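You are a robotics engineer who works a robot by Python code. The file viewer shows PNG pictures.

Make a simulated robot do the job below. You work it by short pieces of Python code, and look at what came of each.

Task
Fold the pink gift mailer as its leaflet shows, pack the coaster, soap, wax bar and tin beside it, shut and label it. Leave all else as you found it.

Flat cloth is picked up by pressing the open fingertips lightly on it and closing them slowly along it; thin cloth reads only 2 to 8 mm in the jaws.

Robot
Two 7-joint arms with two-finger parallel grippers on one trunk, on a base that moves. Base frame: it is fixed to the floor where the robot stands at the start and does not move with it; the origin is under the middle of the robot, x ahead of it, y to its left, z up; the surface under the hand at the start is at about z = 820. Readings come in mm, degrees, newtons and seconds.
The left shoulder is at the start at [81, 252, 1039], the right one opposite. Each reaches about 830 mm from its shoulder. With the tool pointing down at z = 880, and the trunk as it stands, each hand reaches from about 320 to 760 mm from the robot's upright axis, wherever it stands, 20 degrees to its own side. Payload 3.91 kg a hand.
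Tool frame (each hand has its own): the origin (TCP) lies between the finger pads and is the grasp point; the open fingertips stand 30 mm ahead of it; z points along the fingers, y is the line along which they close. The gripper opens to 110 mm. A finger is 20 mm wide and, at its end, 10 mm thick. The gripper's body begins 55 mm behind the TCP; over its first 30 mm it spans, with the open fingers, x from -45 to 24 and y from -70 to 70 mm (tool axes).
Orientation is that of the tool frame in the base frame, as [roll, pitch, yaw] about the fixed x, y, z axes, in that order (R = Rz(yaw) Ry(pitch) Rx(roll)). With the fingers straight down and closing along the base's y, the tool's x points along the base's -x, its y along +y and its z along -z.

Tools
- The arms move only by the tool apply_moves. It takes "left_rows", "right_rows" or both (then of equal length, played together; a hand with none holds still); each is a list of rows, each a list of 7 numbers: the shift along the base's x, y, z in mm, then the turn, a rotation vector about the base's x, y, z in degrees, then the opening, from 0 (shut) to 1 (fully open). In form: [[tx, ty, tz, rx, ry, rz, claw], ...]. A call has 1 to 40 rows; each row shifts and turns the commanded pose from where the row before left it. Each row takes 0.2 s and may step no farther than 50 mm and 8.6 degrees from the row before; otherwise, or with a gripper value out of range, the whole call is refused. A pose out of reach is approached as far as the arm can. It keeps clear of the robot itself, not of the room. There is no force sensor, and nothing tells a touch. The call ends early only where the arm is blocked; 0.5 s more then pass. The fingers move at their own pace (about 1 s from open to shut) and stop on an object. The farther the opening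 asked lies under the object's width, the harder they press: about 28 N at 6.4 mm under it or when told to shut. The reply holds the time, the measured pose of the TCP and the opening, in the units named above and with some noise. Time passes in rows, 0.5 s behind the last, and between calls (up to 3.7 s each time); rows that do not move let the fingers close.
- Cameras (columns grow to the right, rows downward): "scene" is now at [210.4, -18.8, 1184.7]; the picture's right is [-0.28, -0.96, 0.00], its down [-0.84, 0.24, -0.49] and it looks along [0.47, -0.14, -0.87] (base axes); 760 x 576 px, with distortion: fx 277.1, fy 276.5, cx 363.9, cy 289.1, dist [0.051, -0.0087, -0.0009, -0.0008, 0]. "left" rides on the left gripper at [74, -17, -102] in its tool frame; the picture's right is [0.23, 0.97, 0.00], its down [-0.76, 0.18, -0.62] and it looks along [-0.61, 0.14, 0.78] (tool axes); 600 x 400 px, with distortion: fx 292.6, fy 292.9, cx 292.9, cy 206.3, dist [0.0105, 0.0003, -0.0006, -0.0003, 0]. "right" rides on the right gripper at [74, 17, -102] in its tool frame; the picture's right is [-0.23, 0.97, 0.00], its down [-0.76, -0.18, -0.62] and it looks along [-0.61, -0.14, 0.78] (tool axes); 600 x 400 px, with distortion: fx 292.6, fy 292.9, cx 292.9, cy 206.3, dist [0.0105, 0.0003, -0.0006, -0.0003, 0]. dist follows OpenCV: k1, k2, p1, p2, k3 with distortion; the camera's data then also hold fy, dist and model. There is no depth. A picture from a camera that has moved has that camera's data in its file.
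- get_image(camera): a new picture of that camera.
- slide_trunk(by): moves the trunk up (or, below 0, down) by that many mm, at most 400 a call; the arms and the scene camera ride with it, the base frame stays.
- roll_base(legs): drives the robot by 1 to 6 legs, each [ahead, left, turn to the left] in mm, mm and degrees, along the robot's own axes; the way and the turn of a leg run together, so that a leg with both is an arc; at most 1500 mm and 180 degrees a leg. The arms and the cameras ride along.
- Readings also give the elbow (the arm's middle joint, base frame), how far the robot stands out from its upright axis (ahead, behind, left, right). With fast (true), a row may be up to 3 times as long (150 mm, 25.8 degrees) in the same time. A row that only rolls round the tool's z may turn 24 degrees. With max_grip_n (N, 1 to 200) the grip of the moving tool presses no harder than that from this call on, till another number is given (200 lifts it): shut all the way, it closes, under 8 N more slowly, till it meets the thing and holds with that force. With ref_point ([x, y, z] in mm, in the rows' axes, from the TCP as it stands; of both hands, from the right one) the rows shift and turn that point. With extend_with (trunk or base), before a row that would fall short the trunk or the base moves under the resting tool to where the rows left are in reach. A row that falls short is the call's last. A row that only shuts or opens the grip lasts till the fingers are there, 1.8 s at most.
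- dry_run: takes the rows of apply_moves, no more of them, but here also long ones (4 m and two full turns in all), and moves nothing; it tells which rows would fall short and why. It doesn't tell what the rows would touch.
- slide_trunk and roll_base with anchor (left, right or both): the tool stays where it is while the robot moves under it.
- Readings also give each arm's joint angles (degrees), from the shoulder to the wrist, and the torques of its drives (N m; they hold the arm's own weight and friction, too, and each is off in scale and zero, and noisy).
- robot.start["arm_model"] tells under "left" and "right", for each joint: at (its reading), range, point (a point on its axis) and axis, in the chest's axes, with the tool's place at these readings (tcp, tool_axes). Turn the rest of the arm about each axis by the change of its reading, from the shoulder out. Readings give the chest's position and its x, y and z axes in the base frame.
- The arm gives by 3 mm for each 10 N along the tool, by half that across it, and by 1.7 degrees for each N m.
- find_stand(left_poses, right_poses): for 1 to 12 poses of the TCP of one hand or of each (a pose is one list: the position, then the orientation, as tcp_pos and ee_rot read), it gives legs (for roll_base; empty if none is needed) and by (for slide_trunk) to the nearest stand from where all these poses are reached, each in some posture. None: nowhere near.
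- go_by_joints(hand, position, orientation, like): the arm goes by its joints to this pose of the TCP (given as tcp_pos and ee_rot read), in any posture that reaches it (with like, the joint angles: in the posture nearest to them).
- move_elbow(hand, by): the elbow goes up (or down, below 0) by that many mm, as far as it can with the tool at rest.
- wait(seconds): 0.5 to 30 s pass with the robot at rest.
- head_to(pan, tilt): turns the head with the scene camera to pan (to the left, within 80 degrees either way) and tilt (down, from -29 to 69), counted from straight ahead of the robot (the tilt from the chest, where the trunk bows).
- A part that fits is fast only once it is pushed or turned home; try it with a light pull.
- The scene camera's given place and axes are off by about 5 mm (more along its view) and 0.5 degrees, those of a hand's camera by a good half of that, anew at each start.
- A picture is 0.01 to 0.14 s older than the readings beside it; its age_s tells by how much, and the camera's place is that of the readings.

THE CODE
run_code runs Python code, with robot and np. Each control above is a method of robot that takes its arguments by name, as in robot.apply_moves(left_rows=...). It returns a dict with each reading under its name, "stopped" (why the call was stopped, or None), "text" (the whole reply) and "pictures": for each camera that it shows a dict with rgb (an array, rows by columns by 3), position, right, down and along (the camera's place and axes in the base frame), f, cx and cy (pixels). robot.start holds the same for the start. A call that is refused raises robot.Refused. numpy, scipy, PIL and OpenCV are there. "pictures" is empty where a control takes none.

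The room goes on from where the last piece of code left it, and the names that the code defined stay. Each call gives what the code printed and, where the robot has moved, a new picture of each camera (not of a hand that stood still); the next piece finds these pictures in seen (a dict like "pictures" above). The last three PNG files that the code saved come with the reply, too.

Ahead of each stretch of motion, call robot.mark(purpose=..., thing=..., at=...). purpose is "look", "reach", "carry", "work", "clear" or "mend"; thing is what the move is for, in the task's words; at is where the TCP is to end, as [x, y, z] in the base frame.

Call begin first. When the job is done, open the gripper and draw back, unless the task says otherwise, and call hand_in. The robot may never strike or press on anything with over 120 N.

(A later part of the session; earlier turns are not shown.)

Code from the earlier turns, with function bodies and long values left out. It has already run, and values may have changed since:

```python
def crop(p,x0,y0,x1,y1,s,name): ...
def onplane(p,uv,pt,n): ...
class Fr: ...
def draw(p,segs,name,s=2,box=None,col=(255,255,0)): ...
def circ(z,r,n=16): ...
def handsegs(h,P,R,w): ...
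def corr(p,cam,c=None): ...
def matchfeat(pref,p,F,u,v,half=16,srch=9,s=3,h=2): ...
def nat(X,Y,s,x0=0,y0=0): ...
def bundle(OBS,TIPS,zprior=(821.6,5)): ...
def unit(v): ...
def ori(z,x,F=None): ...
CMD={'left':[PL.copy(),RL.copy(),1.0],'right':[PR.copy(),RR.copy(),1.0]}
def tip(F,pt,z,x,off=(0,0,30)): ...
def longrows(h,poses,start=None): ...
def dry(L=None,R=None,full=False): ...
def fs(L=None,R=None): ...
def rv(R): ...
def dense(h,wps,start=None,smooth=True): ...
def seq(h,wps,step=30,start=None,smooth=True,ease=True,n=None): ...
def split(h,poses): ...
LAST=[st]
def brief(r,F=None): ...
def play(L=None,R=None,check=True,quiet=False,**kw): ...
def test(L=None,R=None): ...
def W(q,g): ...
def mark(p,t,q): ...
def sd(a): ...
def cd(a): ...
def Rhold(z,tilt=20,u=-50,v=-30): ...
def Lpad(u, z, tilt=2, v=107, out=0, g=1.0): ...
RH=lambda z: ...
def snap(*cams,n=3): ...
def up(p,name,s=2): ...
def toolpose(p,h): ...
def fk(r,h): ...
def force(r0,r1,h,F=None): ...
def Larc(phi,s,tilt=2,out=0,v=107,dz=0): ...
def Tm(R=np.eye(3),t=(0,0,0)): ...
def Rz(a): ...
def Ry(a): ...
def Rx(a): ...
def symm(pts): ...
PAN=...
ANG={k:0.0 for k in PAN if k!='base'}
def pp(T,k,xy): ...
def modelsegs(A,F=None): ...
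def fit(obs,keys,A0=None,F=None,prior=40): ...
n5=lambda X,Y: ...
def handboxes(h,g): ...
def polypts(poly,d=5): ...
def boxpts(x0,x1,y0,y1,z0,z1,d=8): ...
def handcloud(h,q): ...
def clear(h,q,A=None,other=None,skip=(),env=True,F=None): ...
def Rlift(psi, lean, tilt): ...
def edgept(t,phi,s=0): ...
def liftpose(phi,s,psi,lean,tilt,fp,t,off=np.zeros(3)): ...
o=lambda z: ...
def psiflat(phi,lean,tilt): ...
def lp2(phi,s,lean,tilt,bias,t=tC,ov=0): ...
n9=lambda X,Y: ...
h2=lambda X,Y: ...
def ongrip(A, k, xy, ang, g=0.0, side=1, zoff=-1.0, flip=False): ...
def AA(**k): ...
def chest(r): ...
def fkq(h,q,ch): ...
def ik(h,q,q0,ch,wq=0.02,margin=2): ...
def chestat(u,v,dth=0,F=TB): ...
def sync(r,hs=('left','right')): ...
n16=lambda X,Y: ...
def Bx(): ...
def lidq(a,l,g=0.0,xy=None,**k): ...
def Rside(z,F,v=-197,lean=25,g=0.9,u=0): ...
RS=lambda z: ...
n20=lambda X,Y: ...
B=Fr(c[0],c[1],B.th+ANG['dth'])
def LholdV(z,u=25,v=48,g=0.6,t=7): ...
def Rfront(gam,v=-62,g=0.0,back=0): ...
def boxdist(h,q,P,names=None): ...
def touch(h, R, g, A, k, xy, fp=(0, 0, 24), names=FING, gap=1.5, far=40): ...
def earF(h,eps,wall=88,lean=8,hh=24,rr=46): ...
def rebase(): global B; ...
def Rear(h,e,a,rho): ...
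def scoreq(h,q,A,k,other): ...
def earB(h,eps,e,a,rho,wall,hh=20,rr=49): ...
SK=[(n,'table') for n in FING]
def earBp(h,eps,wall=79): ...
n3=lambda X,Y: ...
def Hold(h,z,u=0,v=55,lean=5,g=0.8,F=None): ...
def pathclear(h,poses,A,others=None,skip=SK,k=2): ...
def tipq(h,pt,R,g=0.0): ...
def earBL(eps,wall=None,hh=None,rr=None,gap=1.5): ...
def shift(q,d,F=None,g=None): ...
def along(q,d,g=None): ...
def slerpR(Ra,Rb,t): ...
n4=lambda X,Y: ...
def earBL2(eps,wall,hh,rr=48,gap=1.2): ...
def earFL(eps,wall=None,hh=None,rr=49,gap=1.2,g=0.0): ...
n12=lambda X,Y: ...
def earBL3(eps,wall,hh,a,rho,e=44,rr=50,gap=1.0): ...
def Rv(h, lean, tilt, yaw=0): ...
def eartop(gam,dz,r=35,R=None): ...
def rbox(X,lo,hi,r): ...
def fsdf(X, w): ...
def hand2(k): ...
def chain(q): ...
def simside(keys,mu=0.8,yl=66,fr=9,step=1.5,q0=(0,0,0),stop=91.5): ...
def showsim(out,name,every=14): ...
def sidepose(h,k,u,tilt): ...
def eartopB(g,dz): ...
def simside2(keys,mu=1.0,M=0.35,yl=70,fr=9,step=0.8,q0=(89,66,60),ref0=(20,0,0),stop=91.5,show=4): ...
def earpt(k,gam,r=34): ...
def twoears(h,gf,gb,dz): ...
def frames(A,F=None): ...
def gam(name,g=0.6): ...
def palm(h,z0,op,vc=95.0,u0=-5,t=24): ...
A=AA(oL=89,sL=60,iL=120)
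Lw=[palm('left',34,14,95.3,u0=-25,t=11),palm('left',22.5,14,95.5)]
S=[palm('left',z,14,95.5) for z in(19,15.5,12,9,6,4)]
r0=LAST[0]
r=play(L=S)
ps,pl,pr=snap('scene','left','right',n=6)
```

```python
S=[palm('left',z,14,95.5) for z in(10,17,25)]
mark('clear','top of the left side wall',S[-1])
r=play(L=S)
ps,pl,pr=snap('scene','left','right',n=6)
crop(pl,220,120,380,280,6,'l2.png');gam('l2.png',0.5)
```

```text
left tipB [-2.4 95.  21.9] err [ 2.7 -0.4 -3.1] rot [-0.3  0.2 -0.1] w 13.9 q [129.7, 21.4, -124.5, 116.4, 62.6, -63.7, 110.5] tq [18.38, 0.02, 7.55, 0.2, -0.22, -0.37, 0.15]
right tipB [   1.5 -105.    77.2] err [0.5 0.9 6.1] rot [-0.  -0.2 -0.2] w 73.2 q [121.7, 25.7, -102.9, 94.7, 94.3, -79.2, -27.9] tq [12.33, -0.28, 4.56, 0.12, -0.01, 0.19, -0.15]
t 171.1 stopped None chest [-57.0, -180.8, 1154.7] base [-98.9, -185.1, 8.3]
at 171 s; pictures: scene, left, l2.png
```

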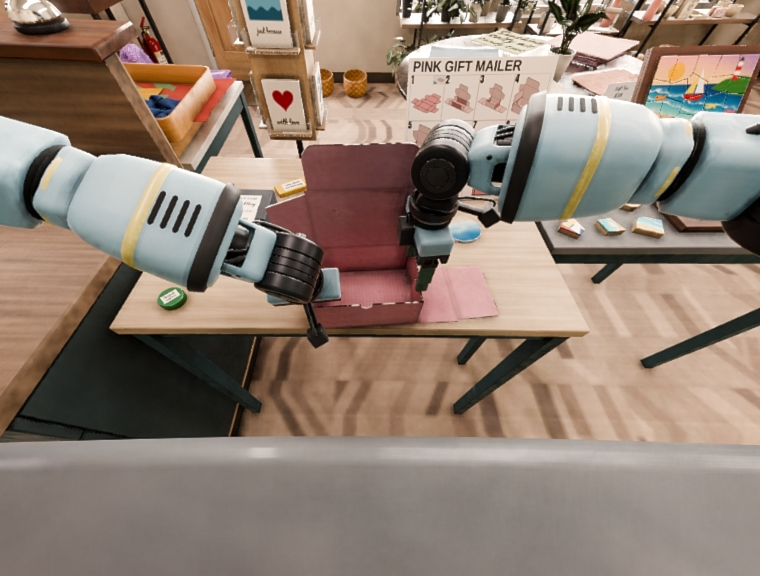

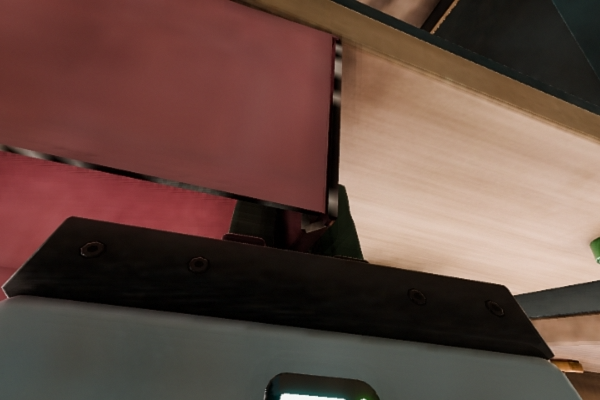

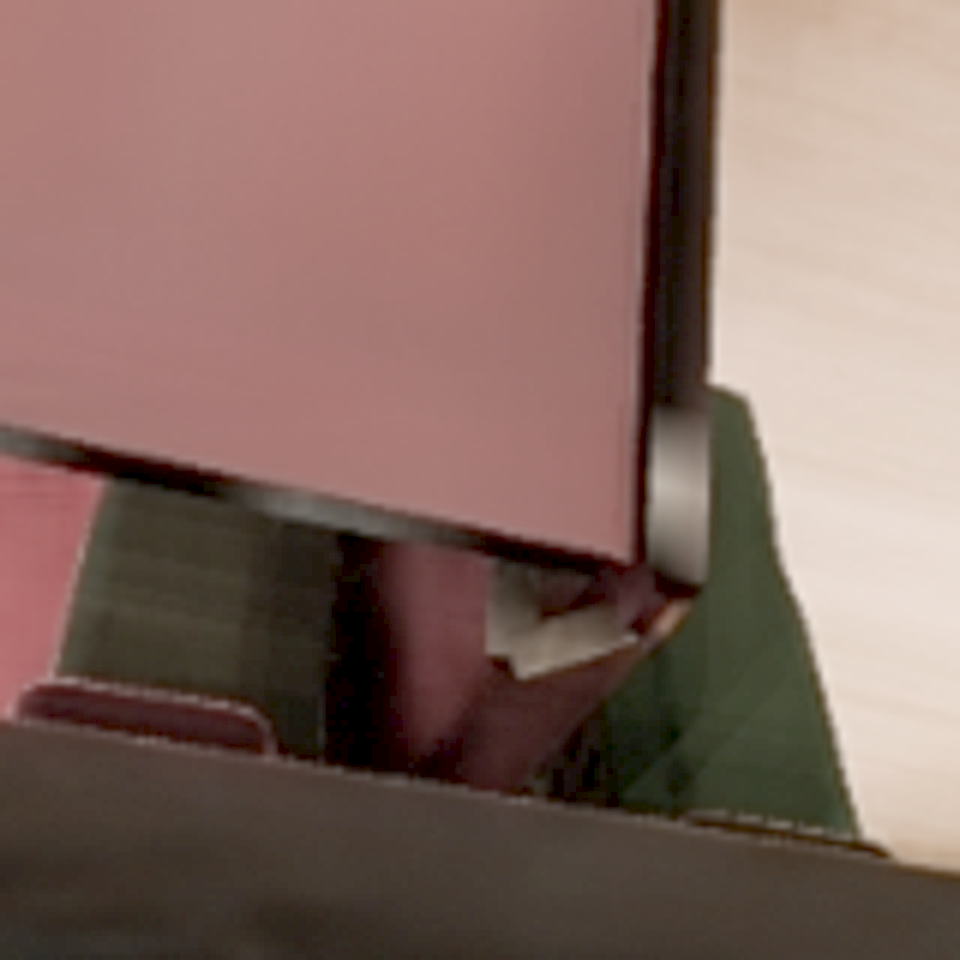

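```python
n6=lambda X,Y: nat(X,Y,6,220,120)
P,R=toolpose(pl,'left');print('cam',np.round(B.l(pl['position']),1),'tip',np.round(B.l(P+R@[0,0,30]),1))
def onu(p,uv,u): return B.l(onplane(p,np.array([uv]),B.w([u,0,0]),B.R[:,0]))[0]
for u in(-69,-71): print(u,'front top (outer edge)',np.round(onu(pl,n6(522,540),u-1.2),1),'outer wall top',np.round(onu(pl,n6(680,582),u),1),'bottom corner',np.round(onu(pl,np.array([337,38]),u),1))
for nm,xy in(('strip top inner',(522,680)),('strip top outer',(637,642)),('strip under outer',(615,603)),('inner wall top out',(490,655)),('inner wall inside',(540,615))):
    print(nm,np.round(onu(pl,n6(*xy),-66),1))
# rail edge as seen
for z in(-55,-58,-60):
    X=onplane(pl,np.array([n6(522,795)]),P+R@[0,0,z],R[:,2]);print('rail edge tool',np.round((X[0]-P)@R,1),'B',np.round(B.l(X)[0],1))
```

```text
cam [-127.3   77.6  114.5] tip [-4.7 92.8 21.1]
-69 front top (outer edge) [-70.2  89.7  83.6] outer wall top [-69.   96.3  83.5] bottom corner [-69.   95.2  15.8]
-71 front top (outer edge) [-72.2  89.2  84.7] outer wall top [-71.   95.6  84.6] bottom corner [-71.   94.6  19.2]
strip top inner [-66.   91.   87.4]
strip top outer [-66.   95.6  84.9]
strip under outer [-66.   94.6  83.4]
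inner wall top out [-66.   89.7  86.6]
inner wall inside [-66.   91.5  84.5]
rail edge tool [ 22.4  -0.7 -55. ] B [-59.6  92.8  89.7]
rail edge tool [ 25.6  -1.7 -58. ] B [-63.7  91.9  91.2]
rail edge tool [ 27.6  -2.3 -60. ] B [-66.4  91.3  92.2]
at 171 s; pictures: none, as the robot has not moved
```

```python
A=AA(oL=89,sL=60,iL=120)
draw(pl,modelsegs(A),'l.png',2)
draw(pr,modelsegs(A),'r.png',2)
draw(ps,modelsegs(A),'s.png',6,(290,220,510,350))
```

```text
at 171 s; pictures: l.png, r.png, s.png
```

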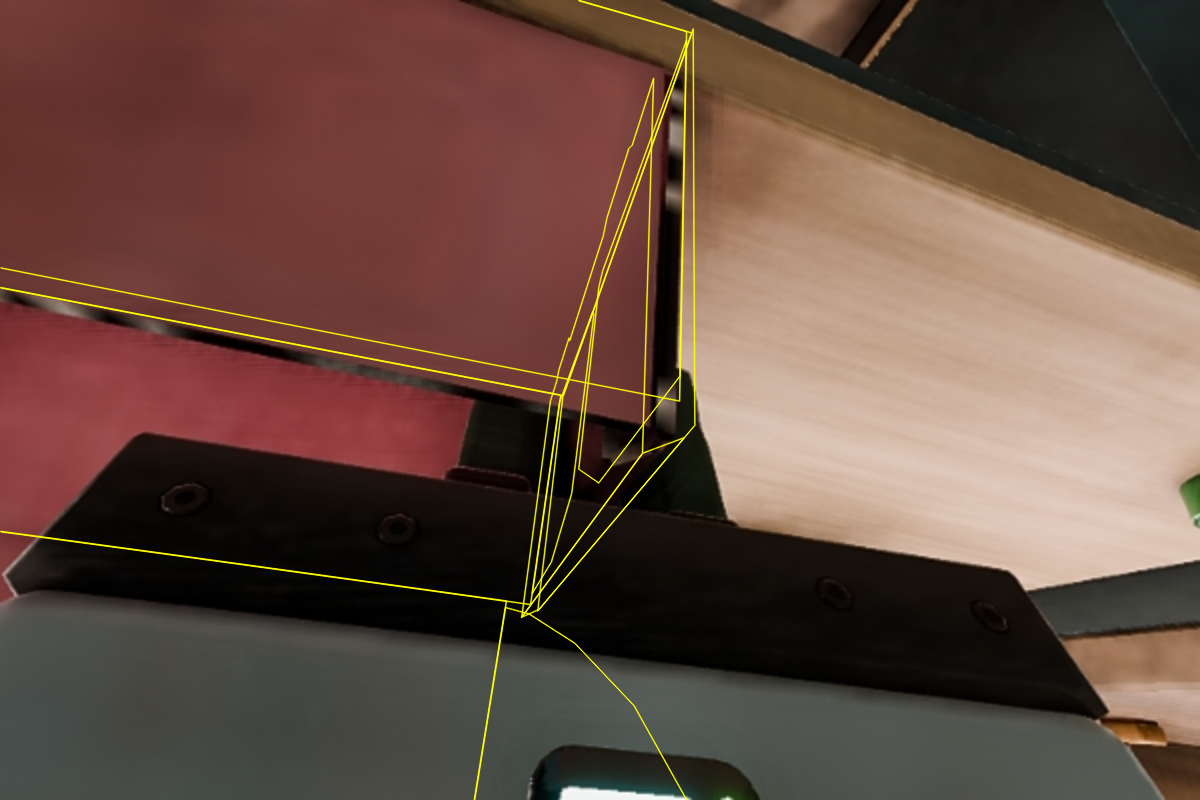

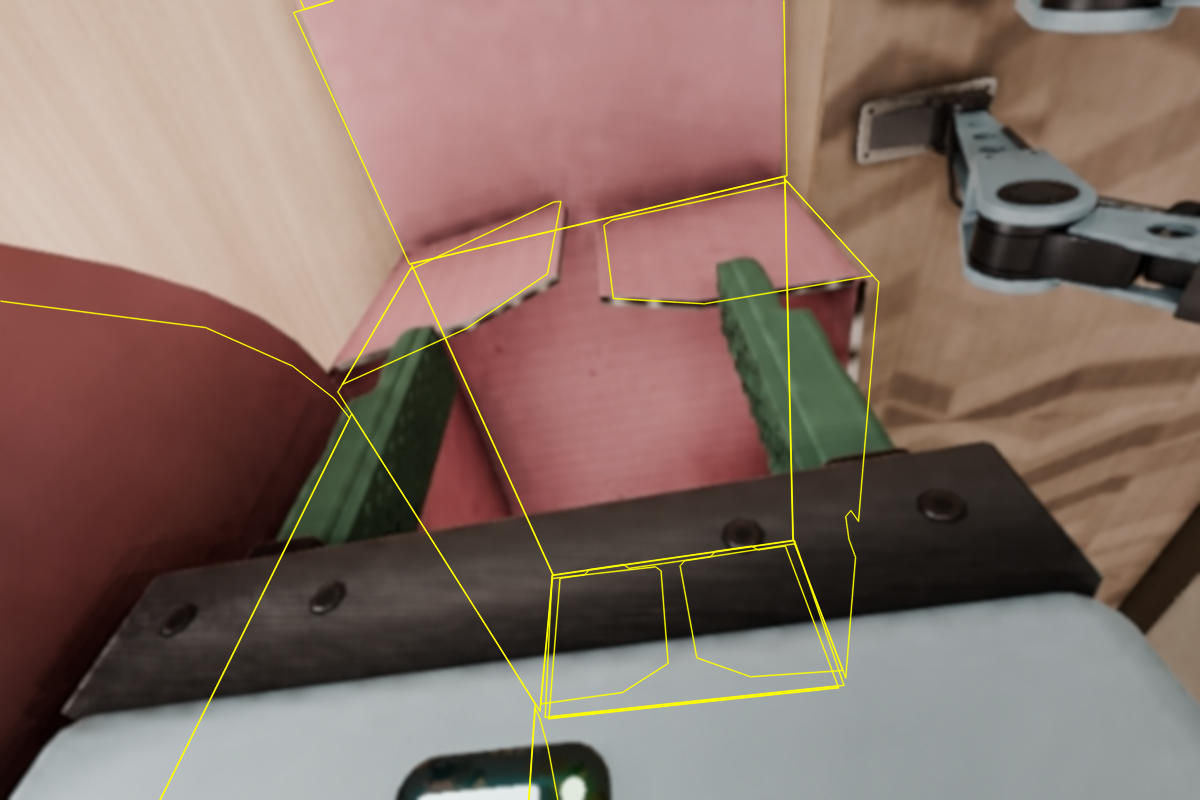

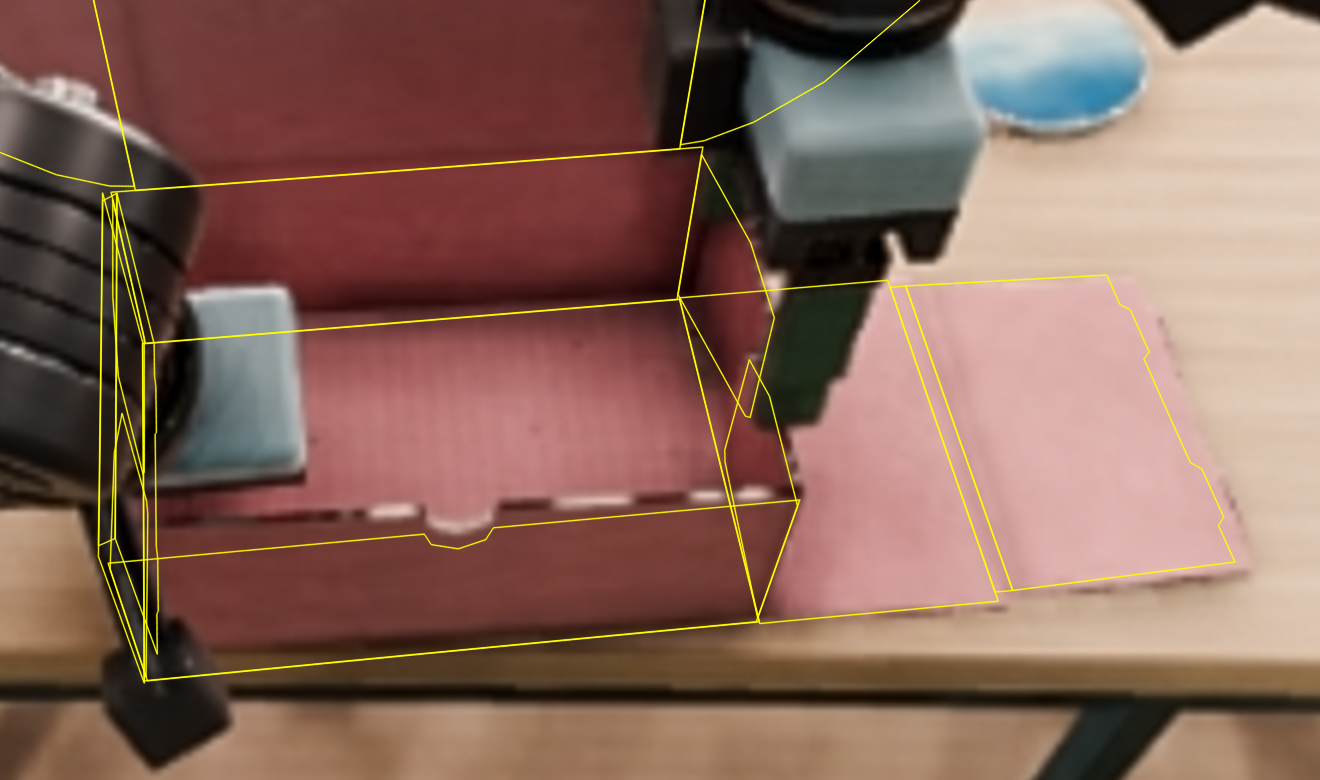

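```python
n6s=lambda X,Y: nat(X,Y,6,290,220)
obs=[(pr,'eFR',(64,-60),h2(601,298)),(pr,'front',(78.5,100),h2(860,282)),(pr,'eBR',(64,60),h2(557,283)),(pr,'back',(78.5,-100),h2(331,372)),(pr,'base',(-69.3,-101),h2(780,183)),
     (ps,'iR',(77,-63.5),n6s(1250,573)),(ps,'oR',(80.5,-70),n6s(1005,610)),(ps,'front',(78.5,100),n6s(803,491)),(ps,'front',(68,0),n6s(461,528)),
     (pl,'base',(-69.3,101),h2(674,76)),(pl,'front',(78.5,-100),n6(636,570))]
A=fit(obs,['front','back','eFR','eBR','du','dv','dth'],AA(oL=89,sL=60,iL=120))
draw(pl,modelsegs(A),'l.png',2)
draw(pl,modelsegs(A),'l2.png',8,(250,170,370,270));gam('l2.png')
```

```text
{'front': 89.7, 'back': 89.8, 'eFR': 90.6, 'eBR': 84.5, 'du': 5.4, 'dv': -5.5, 'dth': -1.7} res [[0.6, -0.1], [1.9, 0.6], [-0.0, -0.0], [0.2, 2.6], [-0.4, -3.6], [-1.7, -0.4], [-0.9, -1.2], [-0.9, -0.2], [-0.7, 0.3], [-0.2, -0.4], [-0.8, 2.7]]
at 171 s; pictures: l.png, l2.png
```

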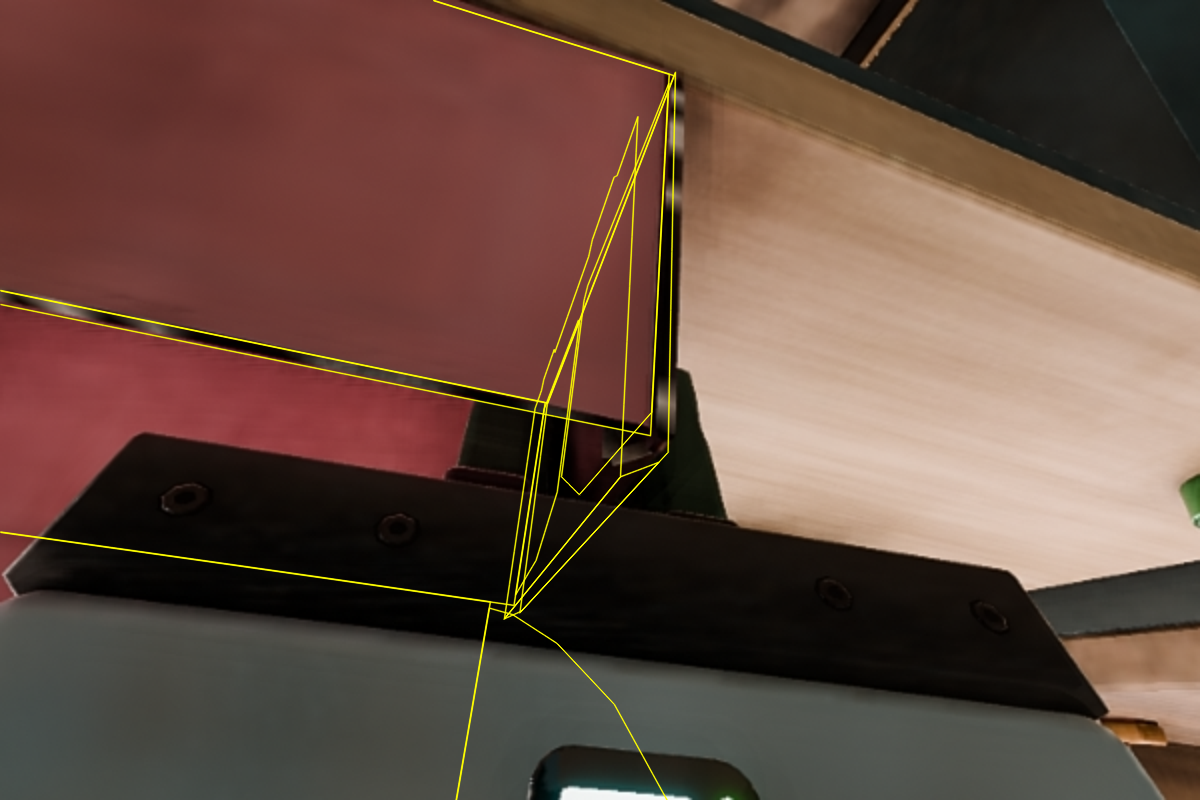

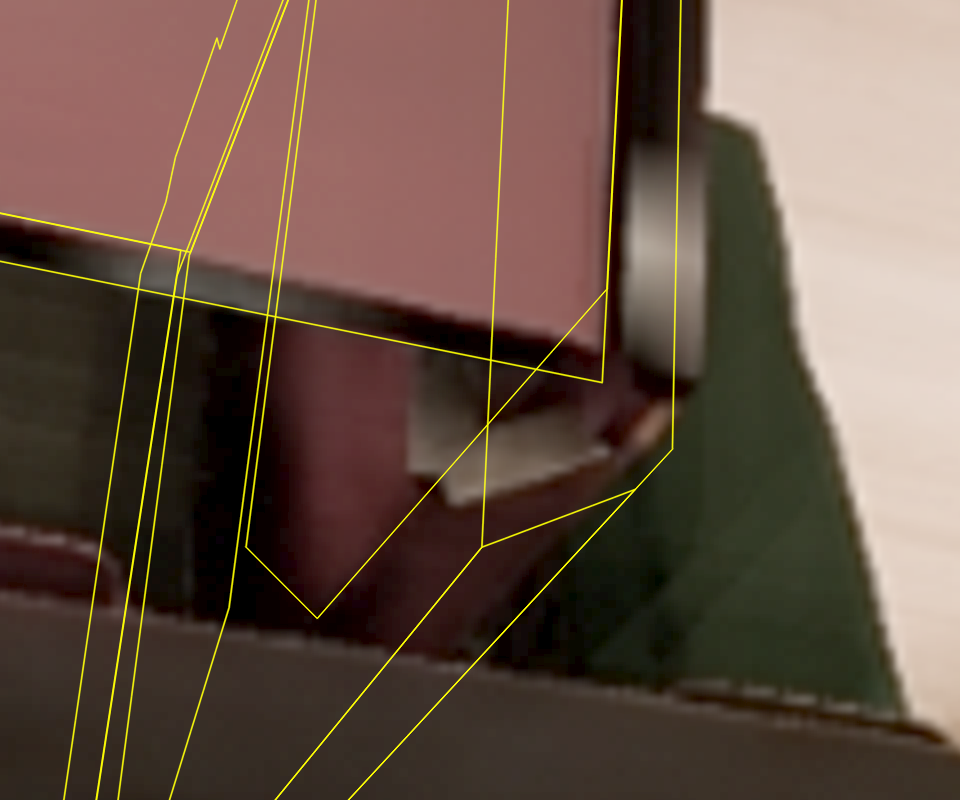

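```python
ANG.update({k:A[k] for k in('front','back','eFR','eBR','du','dv','dth','oL','sL','iL')})
c=tuple(CMD['left']);q=shift(c,(0,-2,0),g=30/110)
mark('work','tabs of the left inner wall (check that they hold)',q)
pl_old=pl
r=play(L=[q,q])
ps,pl,pr=snap('scene','left','right',n=6)
crop(pl,220,120,380,280,6,'l2.png');gam('l2.png',0.5)
crop(pr,200,120,500,290,4,'r.png')
```

```text
left tipB [-3.2 92.8 23.3] err [ 1.6 -0.5 -1.8] rot [-0.4 -0.4 -0.1] w 30.3 q [129.7, 21.2, -124.5, 116.6, 61.9, -63.9, 111.1] tq [16.41, 0.14, 6.96, -0.04, -0.24, -0.21, 0.1]
right tipB [   1.6 -104.8   77.2] err [0.5 1.1 6.1] rot [ 0.1 -0.2 -0.2] w 73.2 q [121.7, 25.7, -102.9, 94.7, 94.3, -79.1, -27.9] tq [12.31, 0.15, 4.42, 0.03, 0.03, 0.15, -0.14]
t 171.6 stopped None chest [-57.1, -180.7, 1154.8] base [-98.9, -185.1, 8.3]
at 172 s; pictures: scene, left, l2.png, r.png
```

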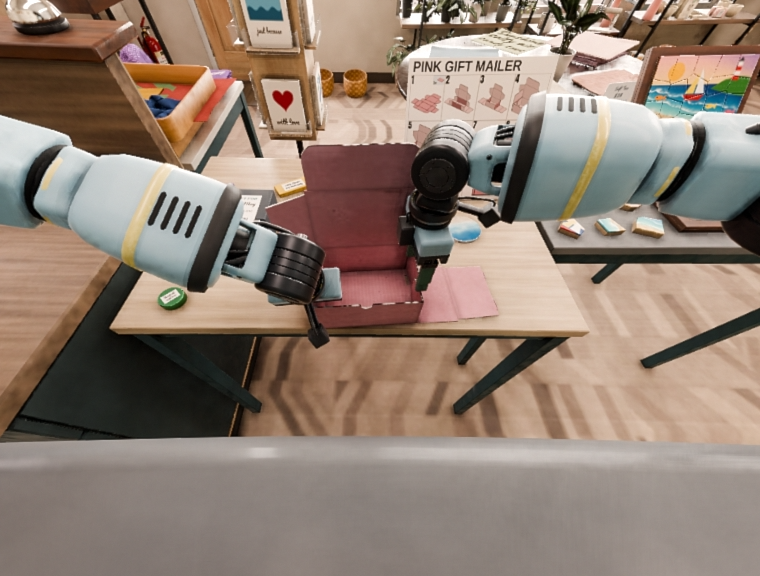

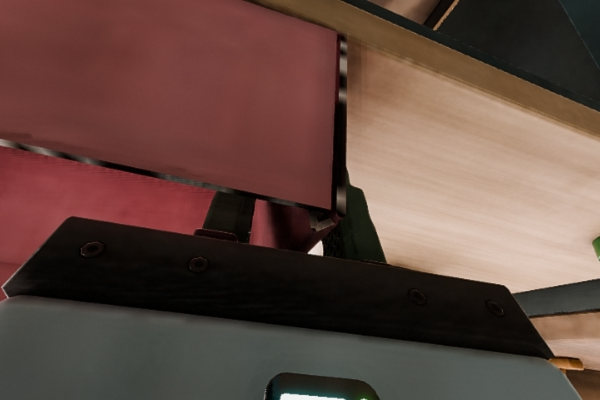

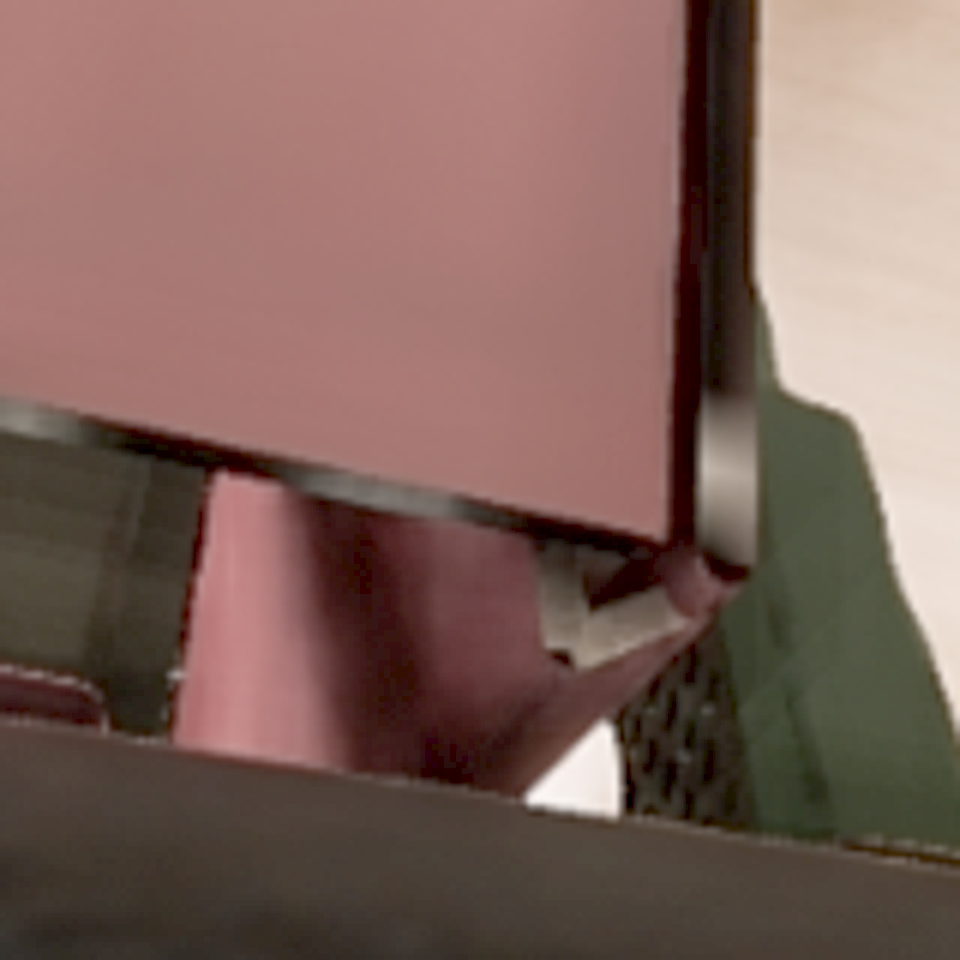

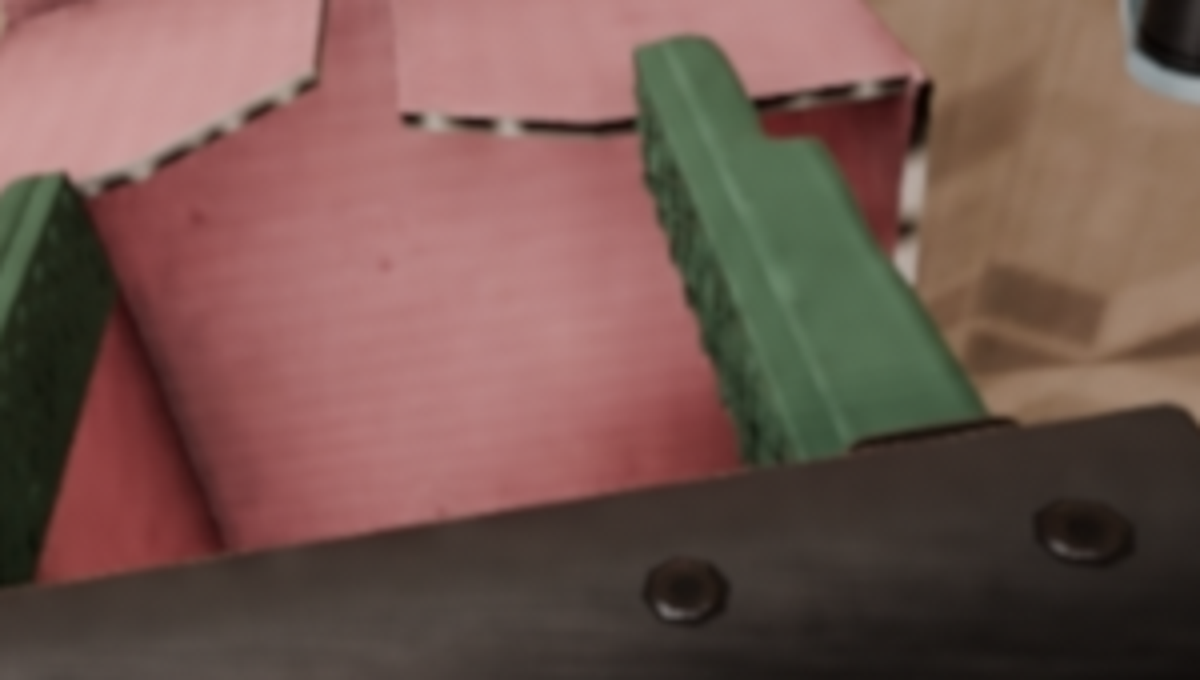

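```python
pl=snap('left',n=12)[0]
crop(pl,235,185,355,265,10,'l2.png');gam('l2.png',0.42)
for nm,ang in(('a',120),('b',110)):
    draw(pl,[s for s in modelsegs(AA(oL=88.5,sL=57,iL=ang+3))],nm+'.png',10,(235,185,355,265));gam(nm+'.png',0.42)
```

```text
at 172 s; pictures: l2.png, a.png, b.png
```

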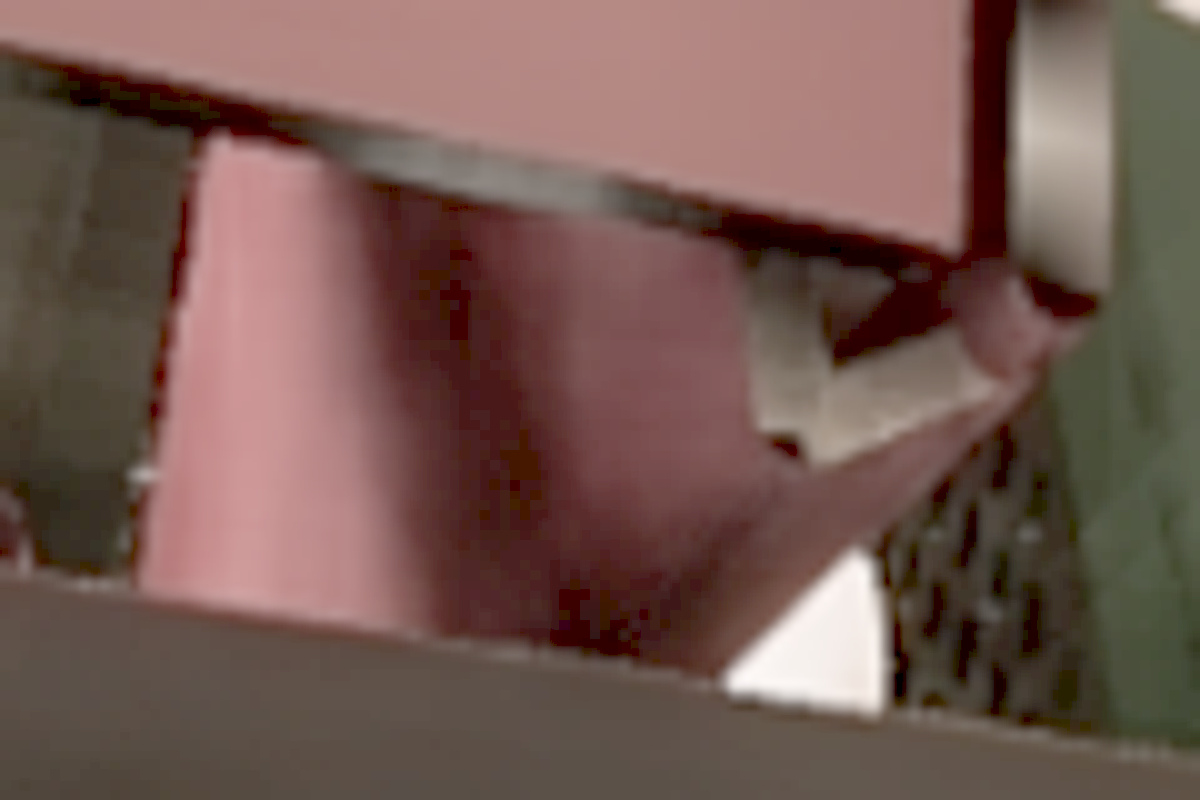

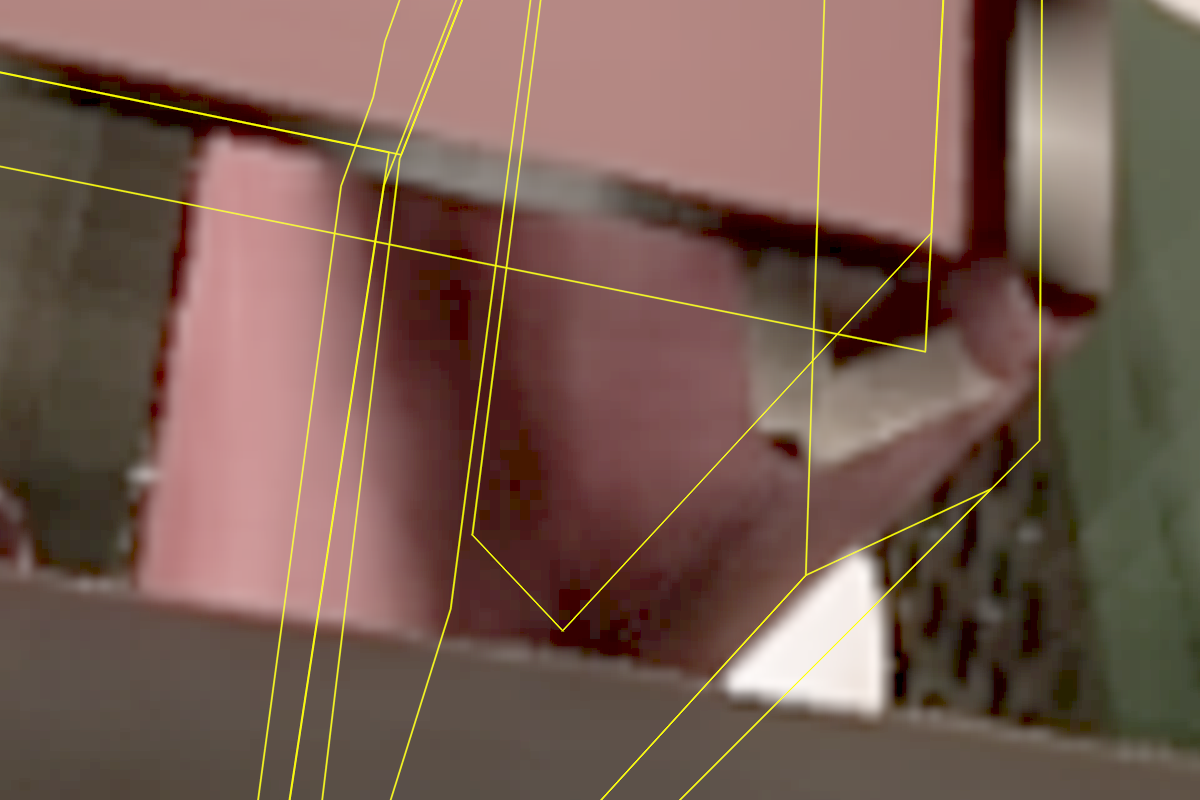

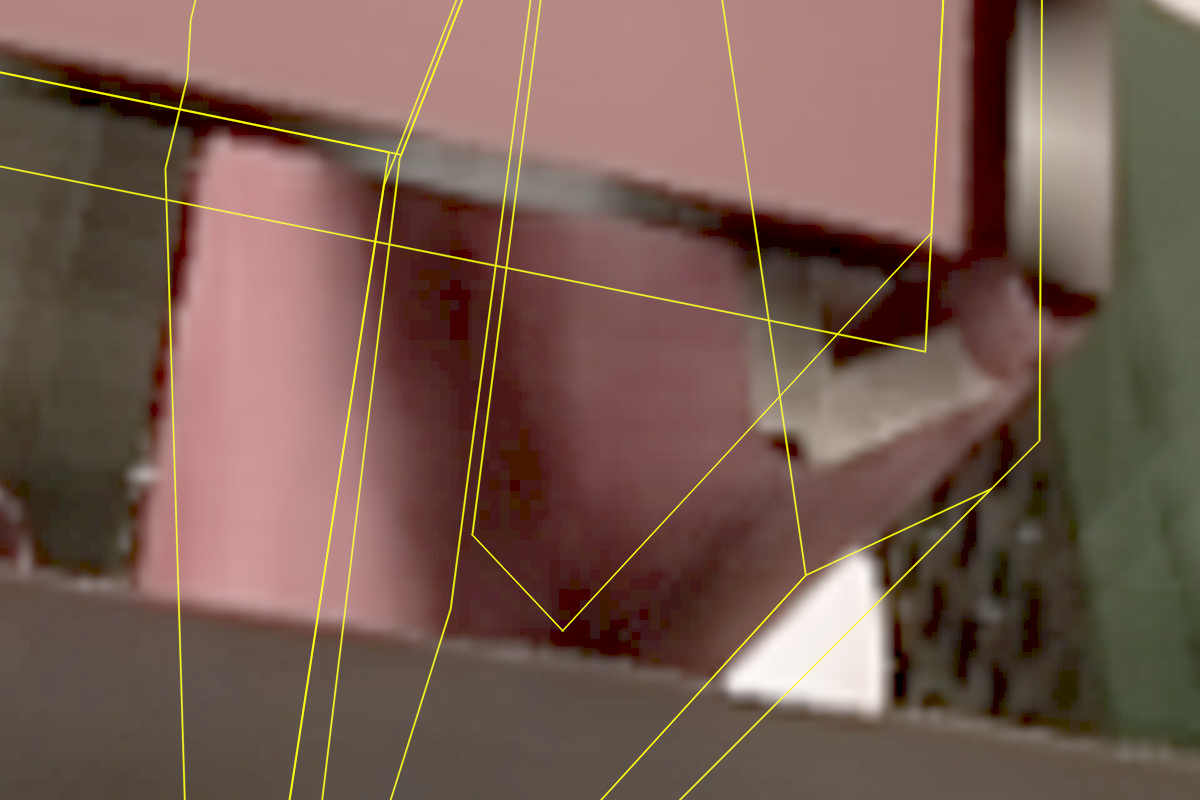

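```python
rebase()
for k in('oL','oR'):
    pass
PAN['oL']=('base',(0,101.5),90,[(0,70),(78.5,70),(78.5,-70),(0,-70)]);PAN['oR']=('base',(0,-101.5),-90,[(0,70),(78.5,70),(78.5,-70),(0,-70)])
inner=[(0,66.5),(78.5,63.5),(78.5,49),(81.5,46),(81.5,26),(78.5,23),(78.5,-23),(81.5,-26),(81.5,-46),(78.5,-49),(78.5,-63.5),(0,-66.5)]
for s_ in'LR':
    PAN['s'+s_]=('o'+s_,(78.5,0),0,[(0,66.5),(5.8,66.5),(5.8,-66.5),(0,-66.5)]);PAN['i'+s_]=('s'+s_,(5.8,0),0,inner)
VC=99.2
S=[palm('left',23,22,VC-2.5,u0=-5),palm('left',20,13,VC-1.5,u0=0),palm('left',15,12.5,VC-1.5,u0=1),palm('left',11,12.5,VC-1.5,u0=1),palm('left',7,12.5,VC-1.5,u0=1),
   palm('left',6,9.3,VC,u0=1),palm('left',6,6,VC,u0=1),palm('left',6,6,VC,u0=1),palm('left',3,6,VC,u0=1),palm('left',0,6,VC,u0=1)]
print(np.round(B.l(CMD['left'][0]+CMD['left'][1]@[0,0,30]),1))
mark('work','tabs of the left inner wall',S[-1])
r0=LAST[0]
r=play(L=S)
print(force(r0,r,'left'))
ps,pl,pr=snap('scene','left','right',n=6)
crop(pl,220,120,380,280,6,'l2.png');gam('l2.png',0.5)
```

```text
B [-18.4  -3.1   0. ] 4.3
[-13.4  98.7  25. ]
left tipB [ 2.3 99.2 11.9] err [ 1.4  0.1 11.9] rot [-0.1  0.2 -0.5] w 9.4 q [128.8, 21.0, -125.5, 113.0, 62.4, -61.0, 106.5] tq [3.8, -2.65, -0.61, 1.39, 0.91, 1.61, 0.19]
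right tipB [ -0.5 -99.8  76. ] err [0.8 0.5 4.9] rot [ 0.2 -0.1 -0.3] w 73.1 q [121.7, 25.6, -102.8, 94.4, 94.5, -79.3, -28.2] tq [12.5, -0.44, 4.25, 1.15, 0.47, -0.04, -0.1]
t 174.2 stopped None chest [-57.1, -180.4, 1154.8] base [-98.9, -185.1, 8.3]
[  3.8  -6.1 -31.9]
at 174 s; pictures: scene, left, l2.png
```

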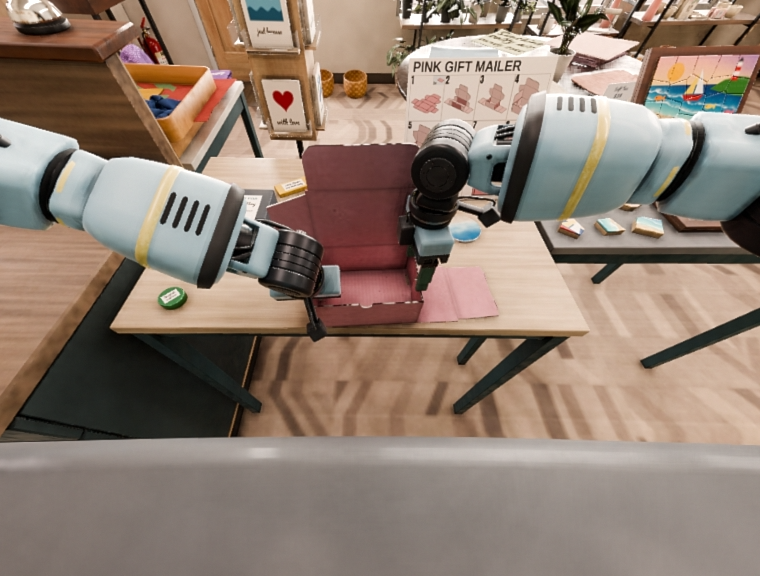

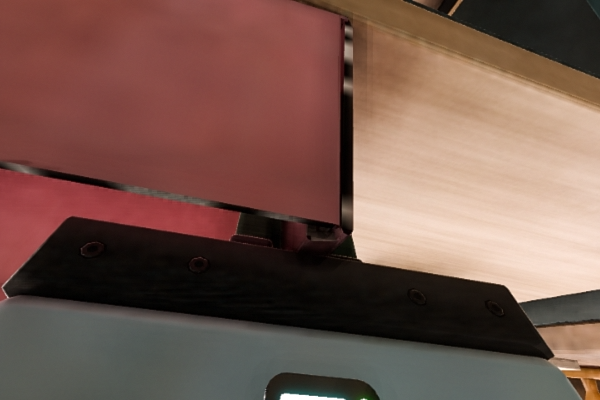

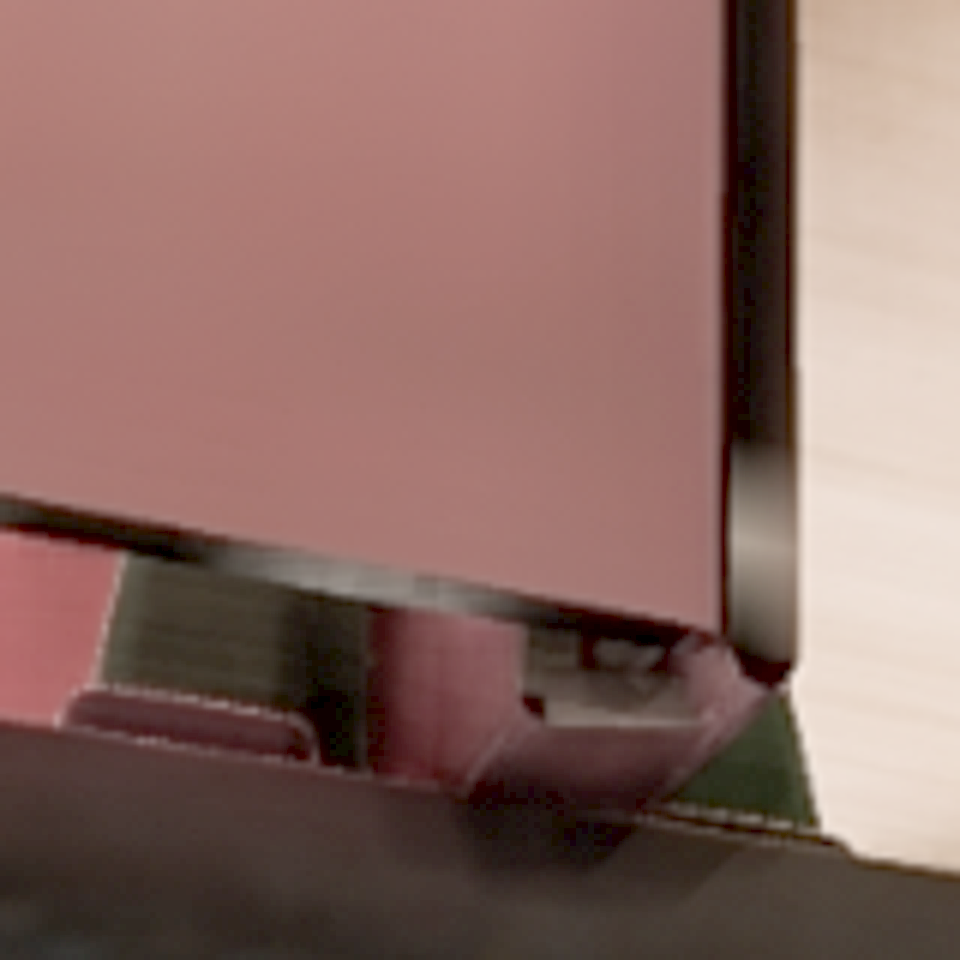

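```python
def palmr(h,z0,op,roll,vc=None,u0=1,t=24):
    s=-1 if h=='right' else 1
    P,R,g=palm(h,z0,op,VC if vc is None else vc,u0,t);c=B.w([0,s*(VC if vc is None else vc),z0+70]);Q=B.R@Rx(s*roll)@B.R.T
    return (c+Q@(P-c),Q@R,g)
S=[palmr('left',6.5,0,0.5),palmr('left',6.5,0,1.4),palmr('left',6.5,0,2.4),palmr('left',4,0,2.4),palmr('left',1,0,2.4)]
print(np.round(B.l(S[-1][0]+S[-1][1]@[0,0,30]),1))
r=play(L=S)
print(force(r0,r,'left'))
ps,pl,pr=snap('scene','left','right',n=6)
crop(pl,220,120,380,280,6,'l2.png');gam('l2.png',0.5)
```

```text
[  1.  102.1   1.1]
left tipB [ 2.2 99.5 11.7] err [ 1.4 -1.6 10.8] rot [-1.8  0.3 -0.8] w 8.9 q [128.7, 20.8, -125.4, 112.9, 62.6, -61.5, 105.9] tq [5.56, -2.33, 0.07, 0.0, 0.87, 0.35, 0.06]
right tipB [ -0.5 -99.9  76. ] err [0.8 0.5 4.9] rot [ 0.  -0.2 -0.2] w 73.1 q [121.7, 25.6, -102.9, 94.4, 94.4, -79.2, -28.1] tq [12.39, -0.68, 4.74, 0.59, 0.49, -0.03, -0.17]
t 175.4 stopped None chest [-57.1, -180.3, 1154.9] base [-98.9, -185.1, 8.3]
[  4.1  -2.  -26.9]
at 175 s; pictures: scene, l2.png
```

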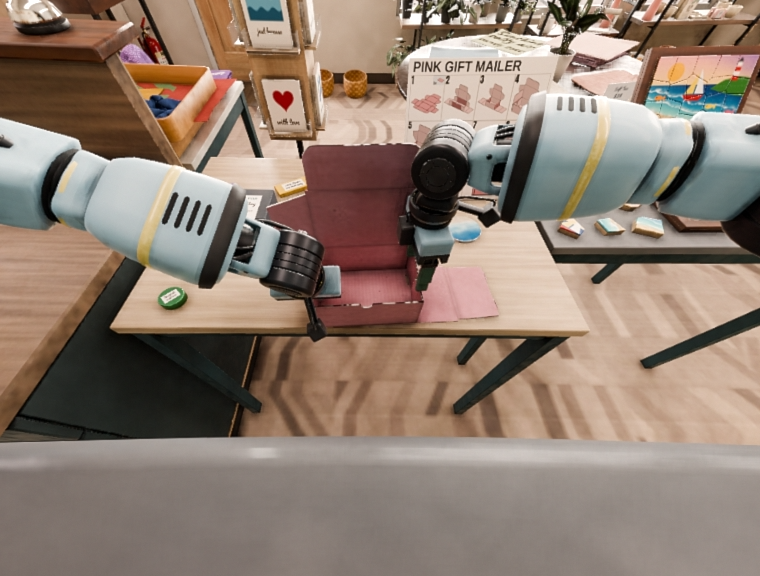

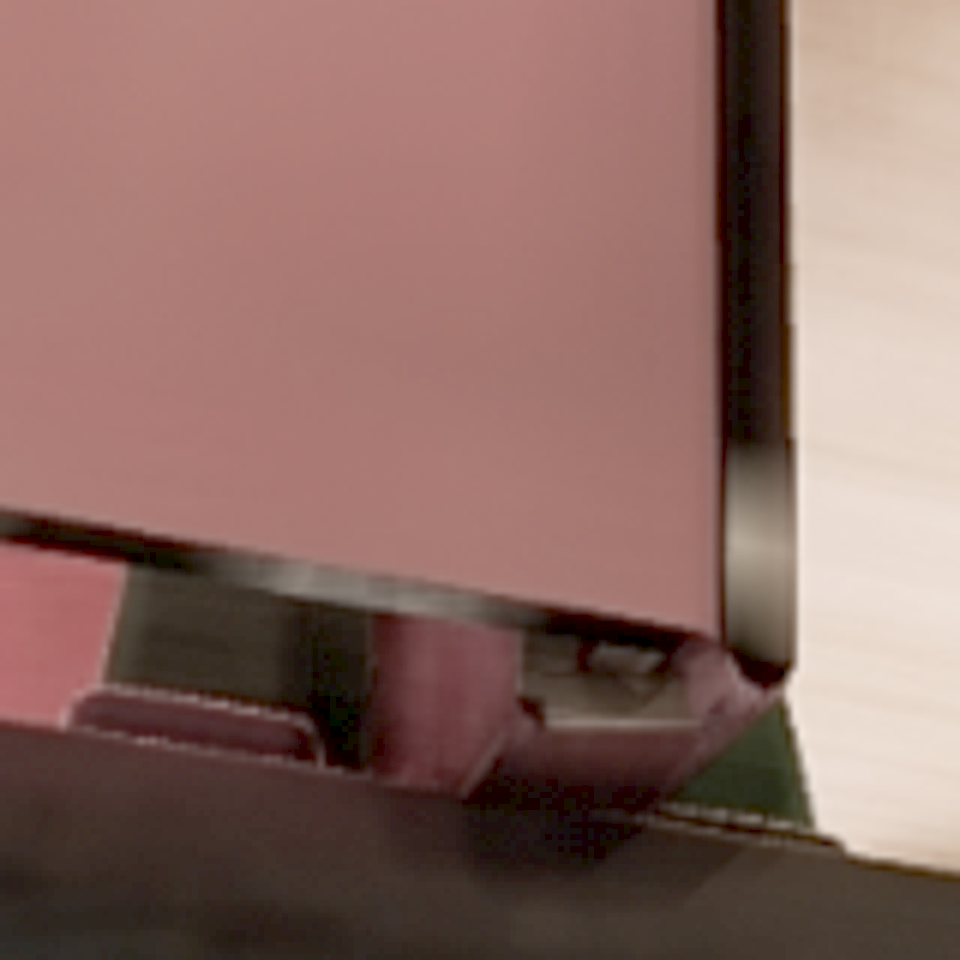

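```python
S=[palmr('left',1,9.0,1.4),palmr('left',0,9.0,1.2),palmr('left',-1.5,9.0,1.2)]
r=play(L=S)
print(force(r0,r,'left'))
pl1=pl
ps,pl,pr=snap('scene','left','right',n=6)
crop(pl,220,120,380,280,6,'l2.png');gam('l2.png',0.5)
```

```text
left tipB [ 0.8 98.5 11.6] err [ 0.2 -1.7 13.3] rot [-0.8  1.  -0.8] w 9.1 q [128.5, 21.0, -125.2, 112.5, 63.4, -61.2, 105.1] tq [5.16, -1.64, -0.14, 0.13, 0.25, 0.9, 0.39]
right tipB [  -0.6 -100.    76. ] err [0.7 0.4 4.9] rot [ 0.  -0.2 -0.2] w 73.1 q [121.7, 25.6, -102.8, 94.4, 94.5, -79.3, -28.2] tq [12.52, -0.29, 4.37, 0.85, 0.47, -0.06, -0.13]
t 176.7 stopped None chest [-57.1, -180.4, 1154.8] base [-98.9, -185.1, 8.3]
[  6.4  -4.3 -29.7]
at 177 s; pictures: scene, l2.png
```

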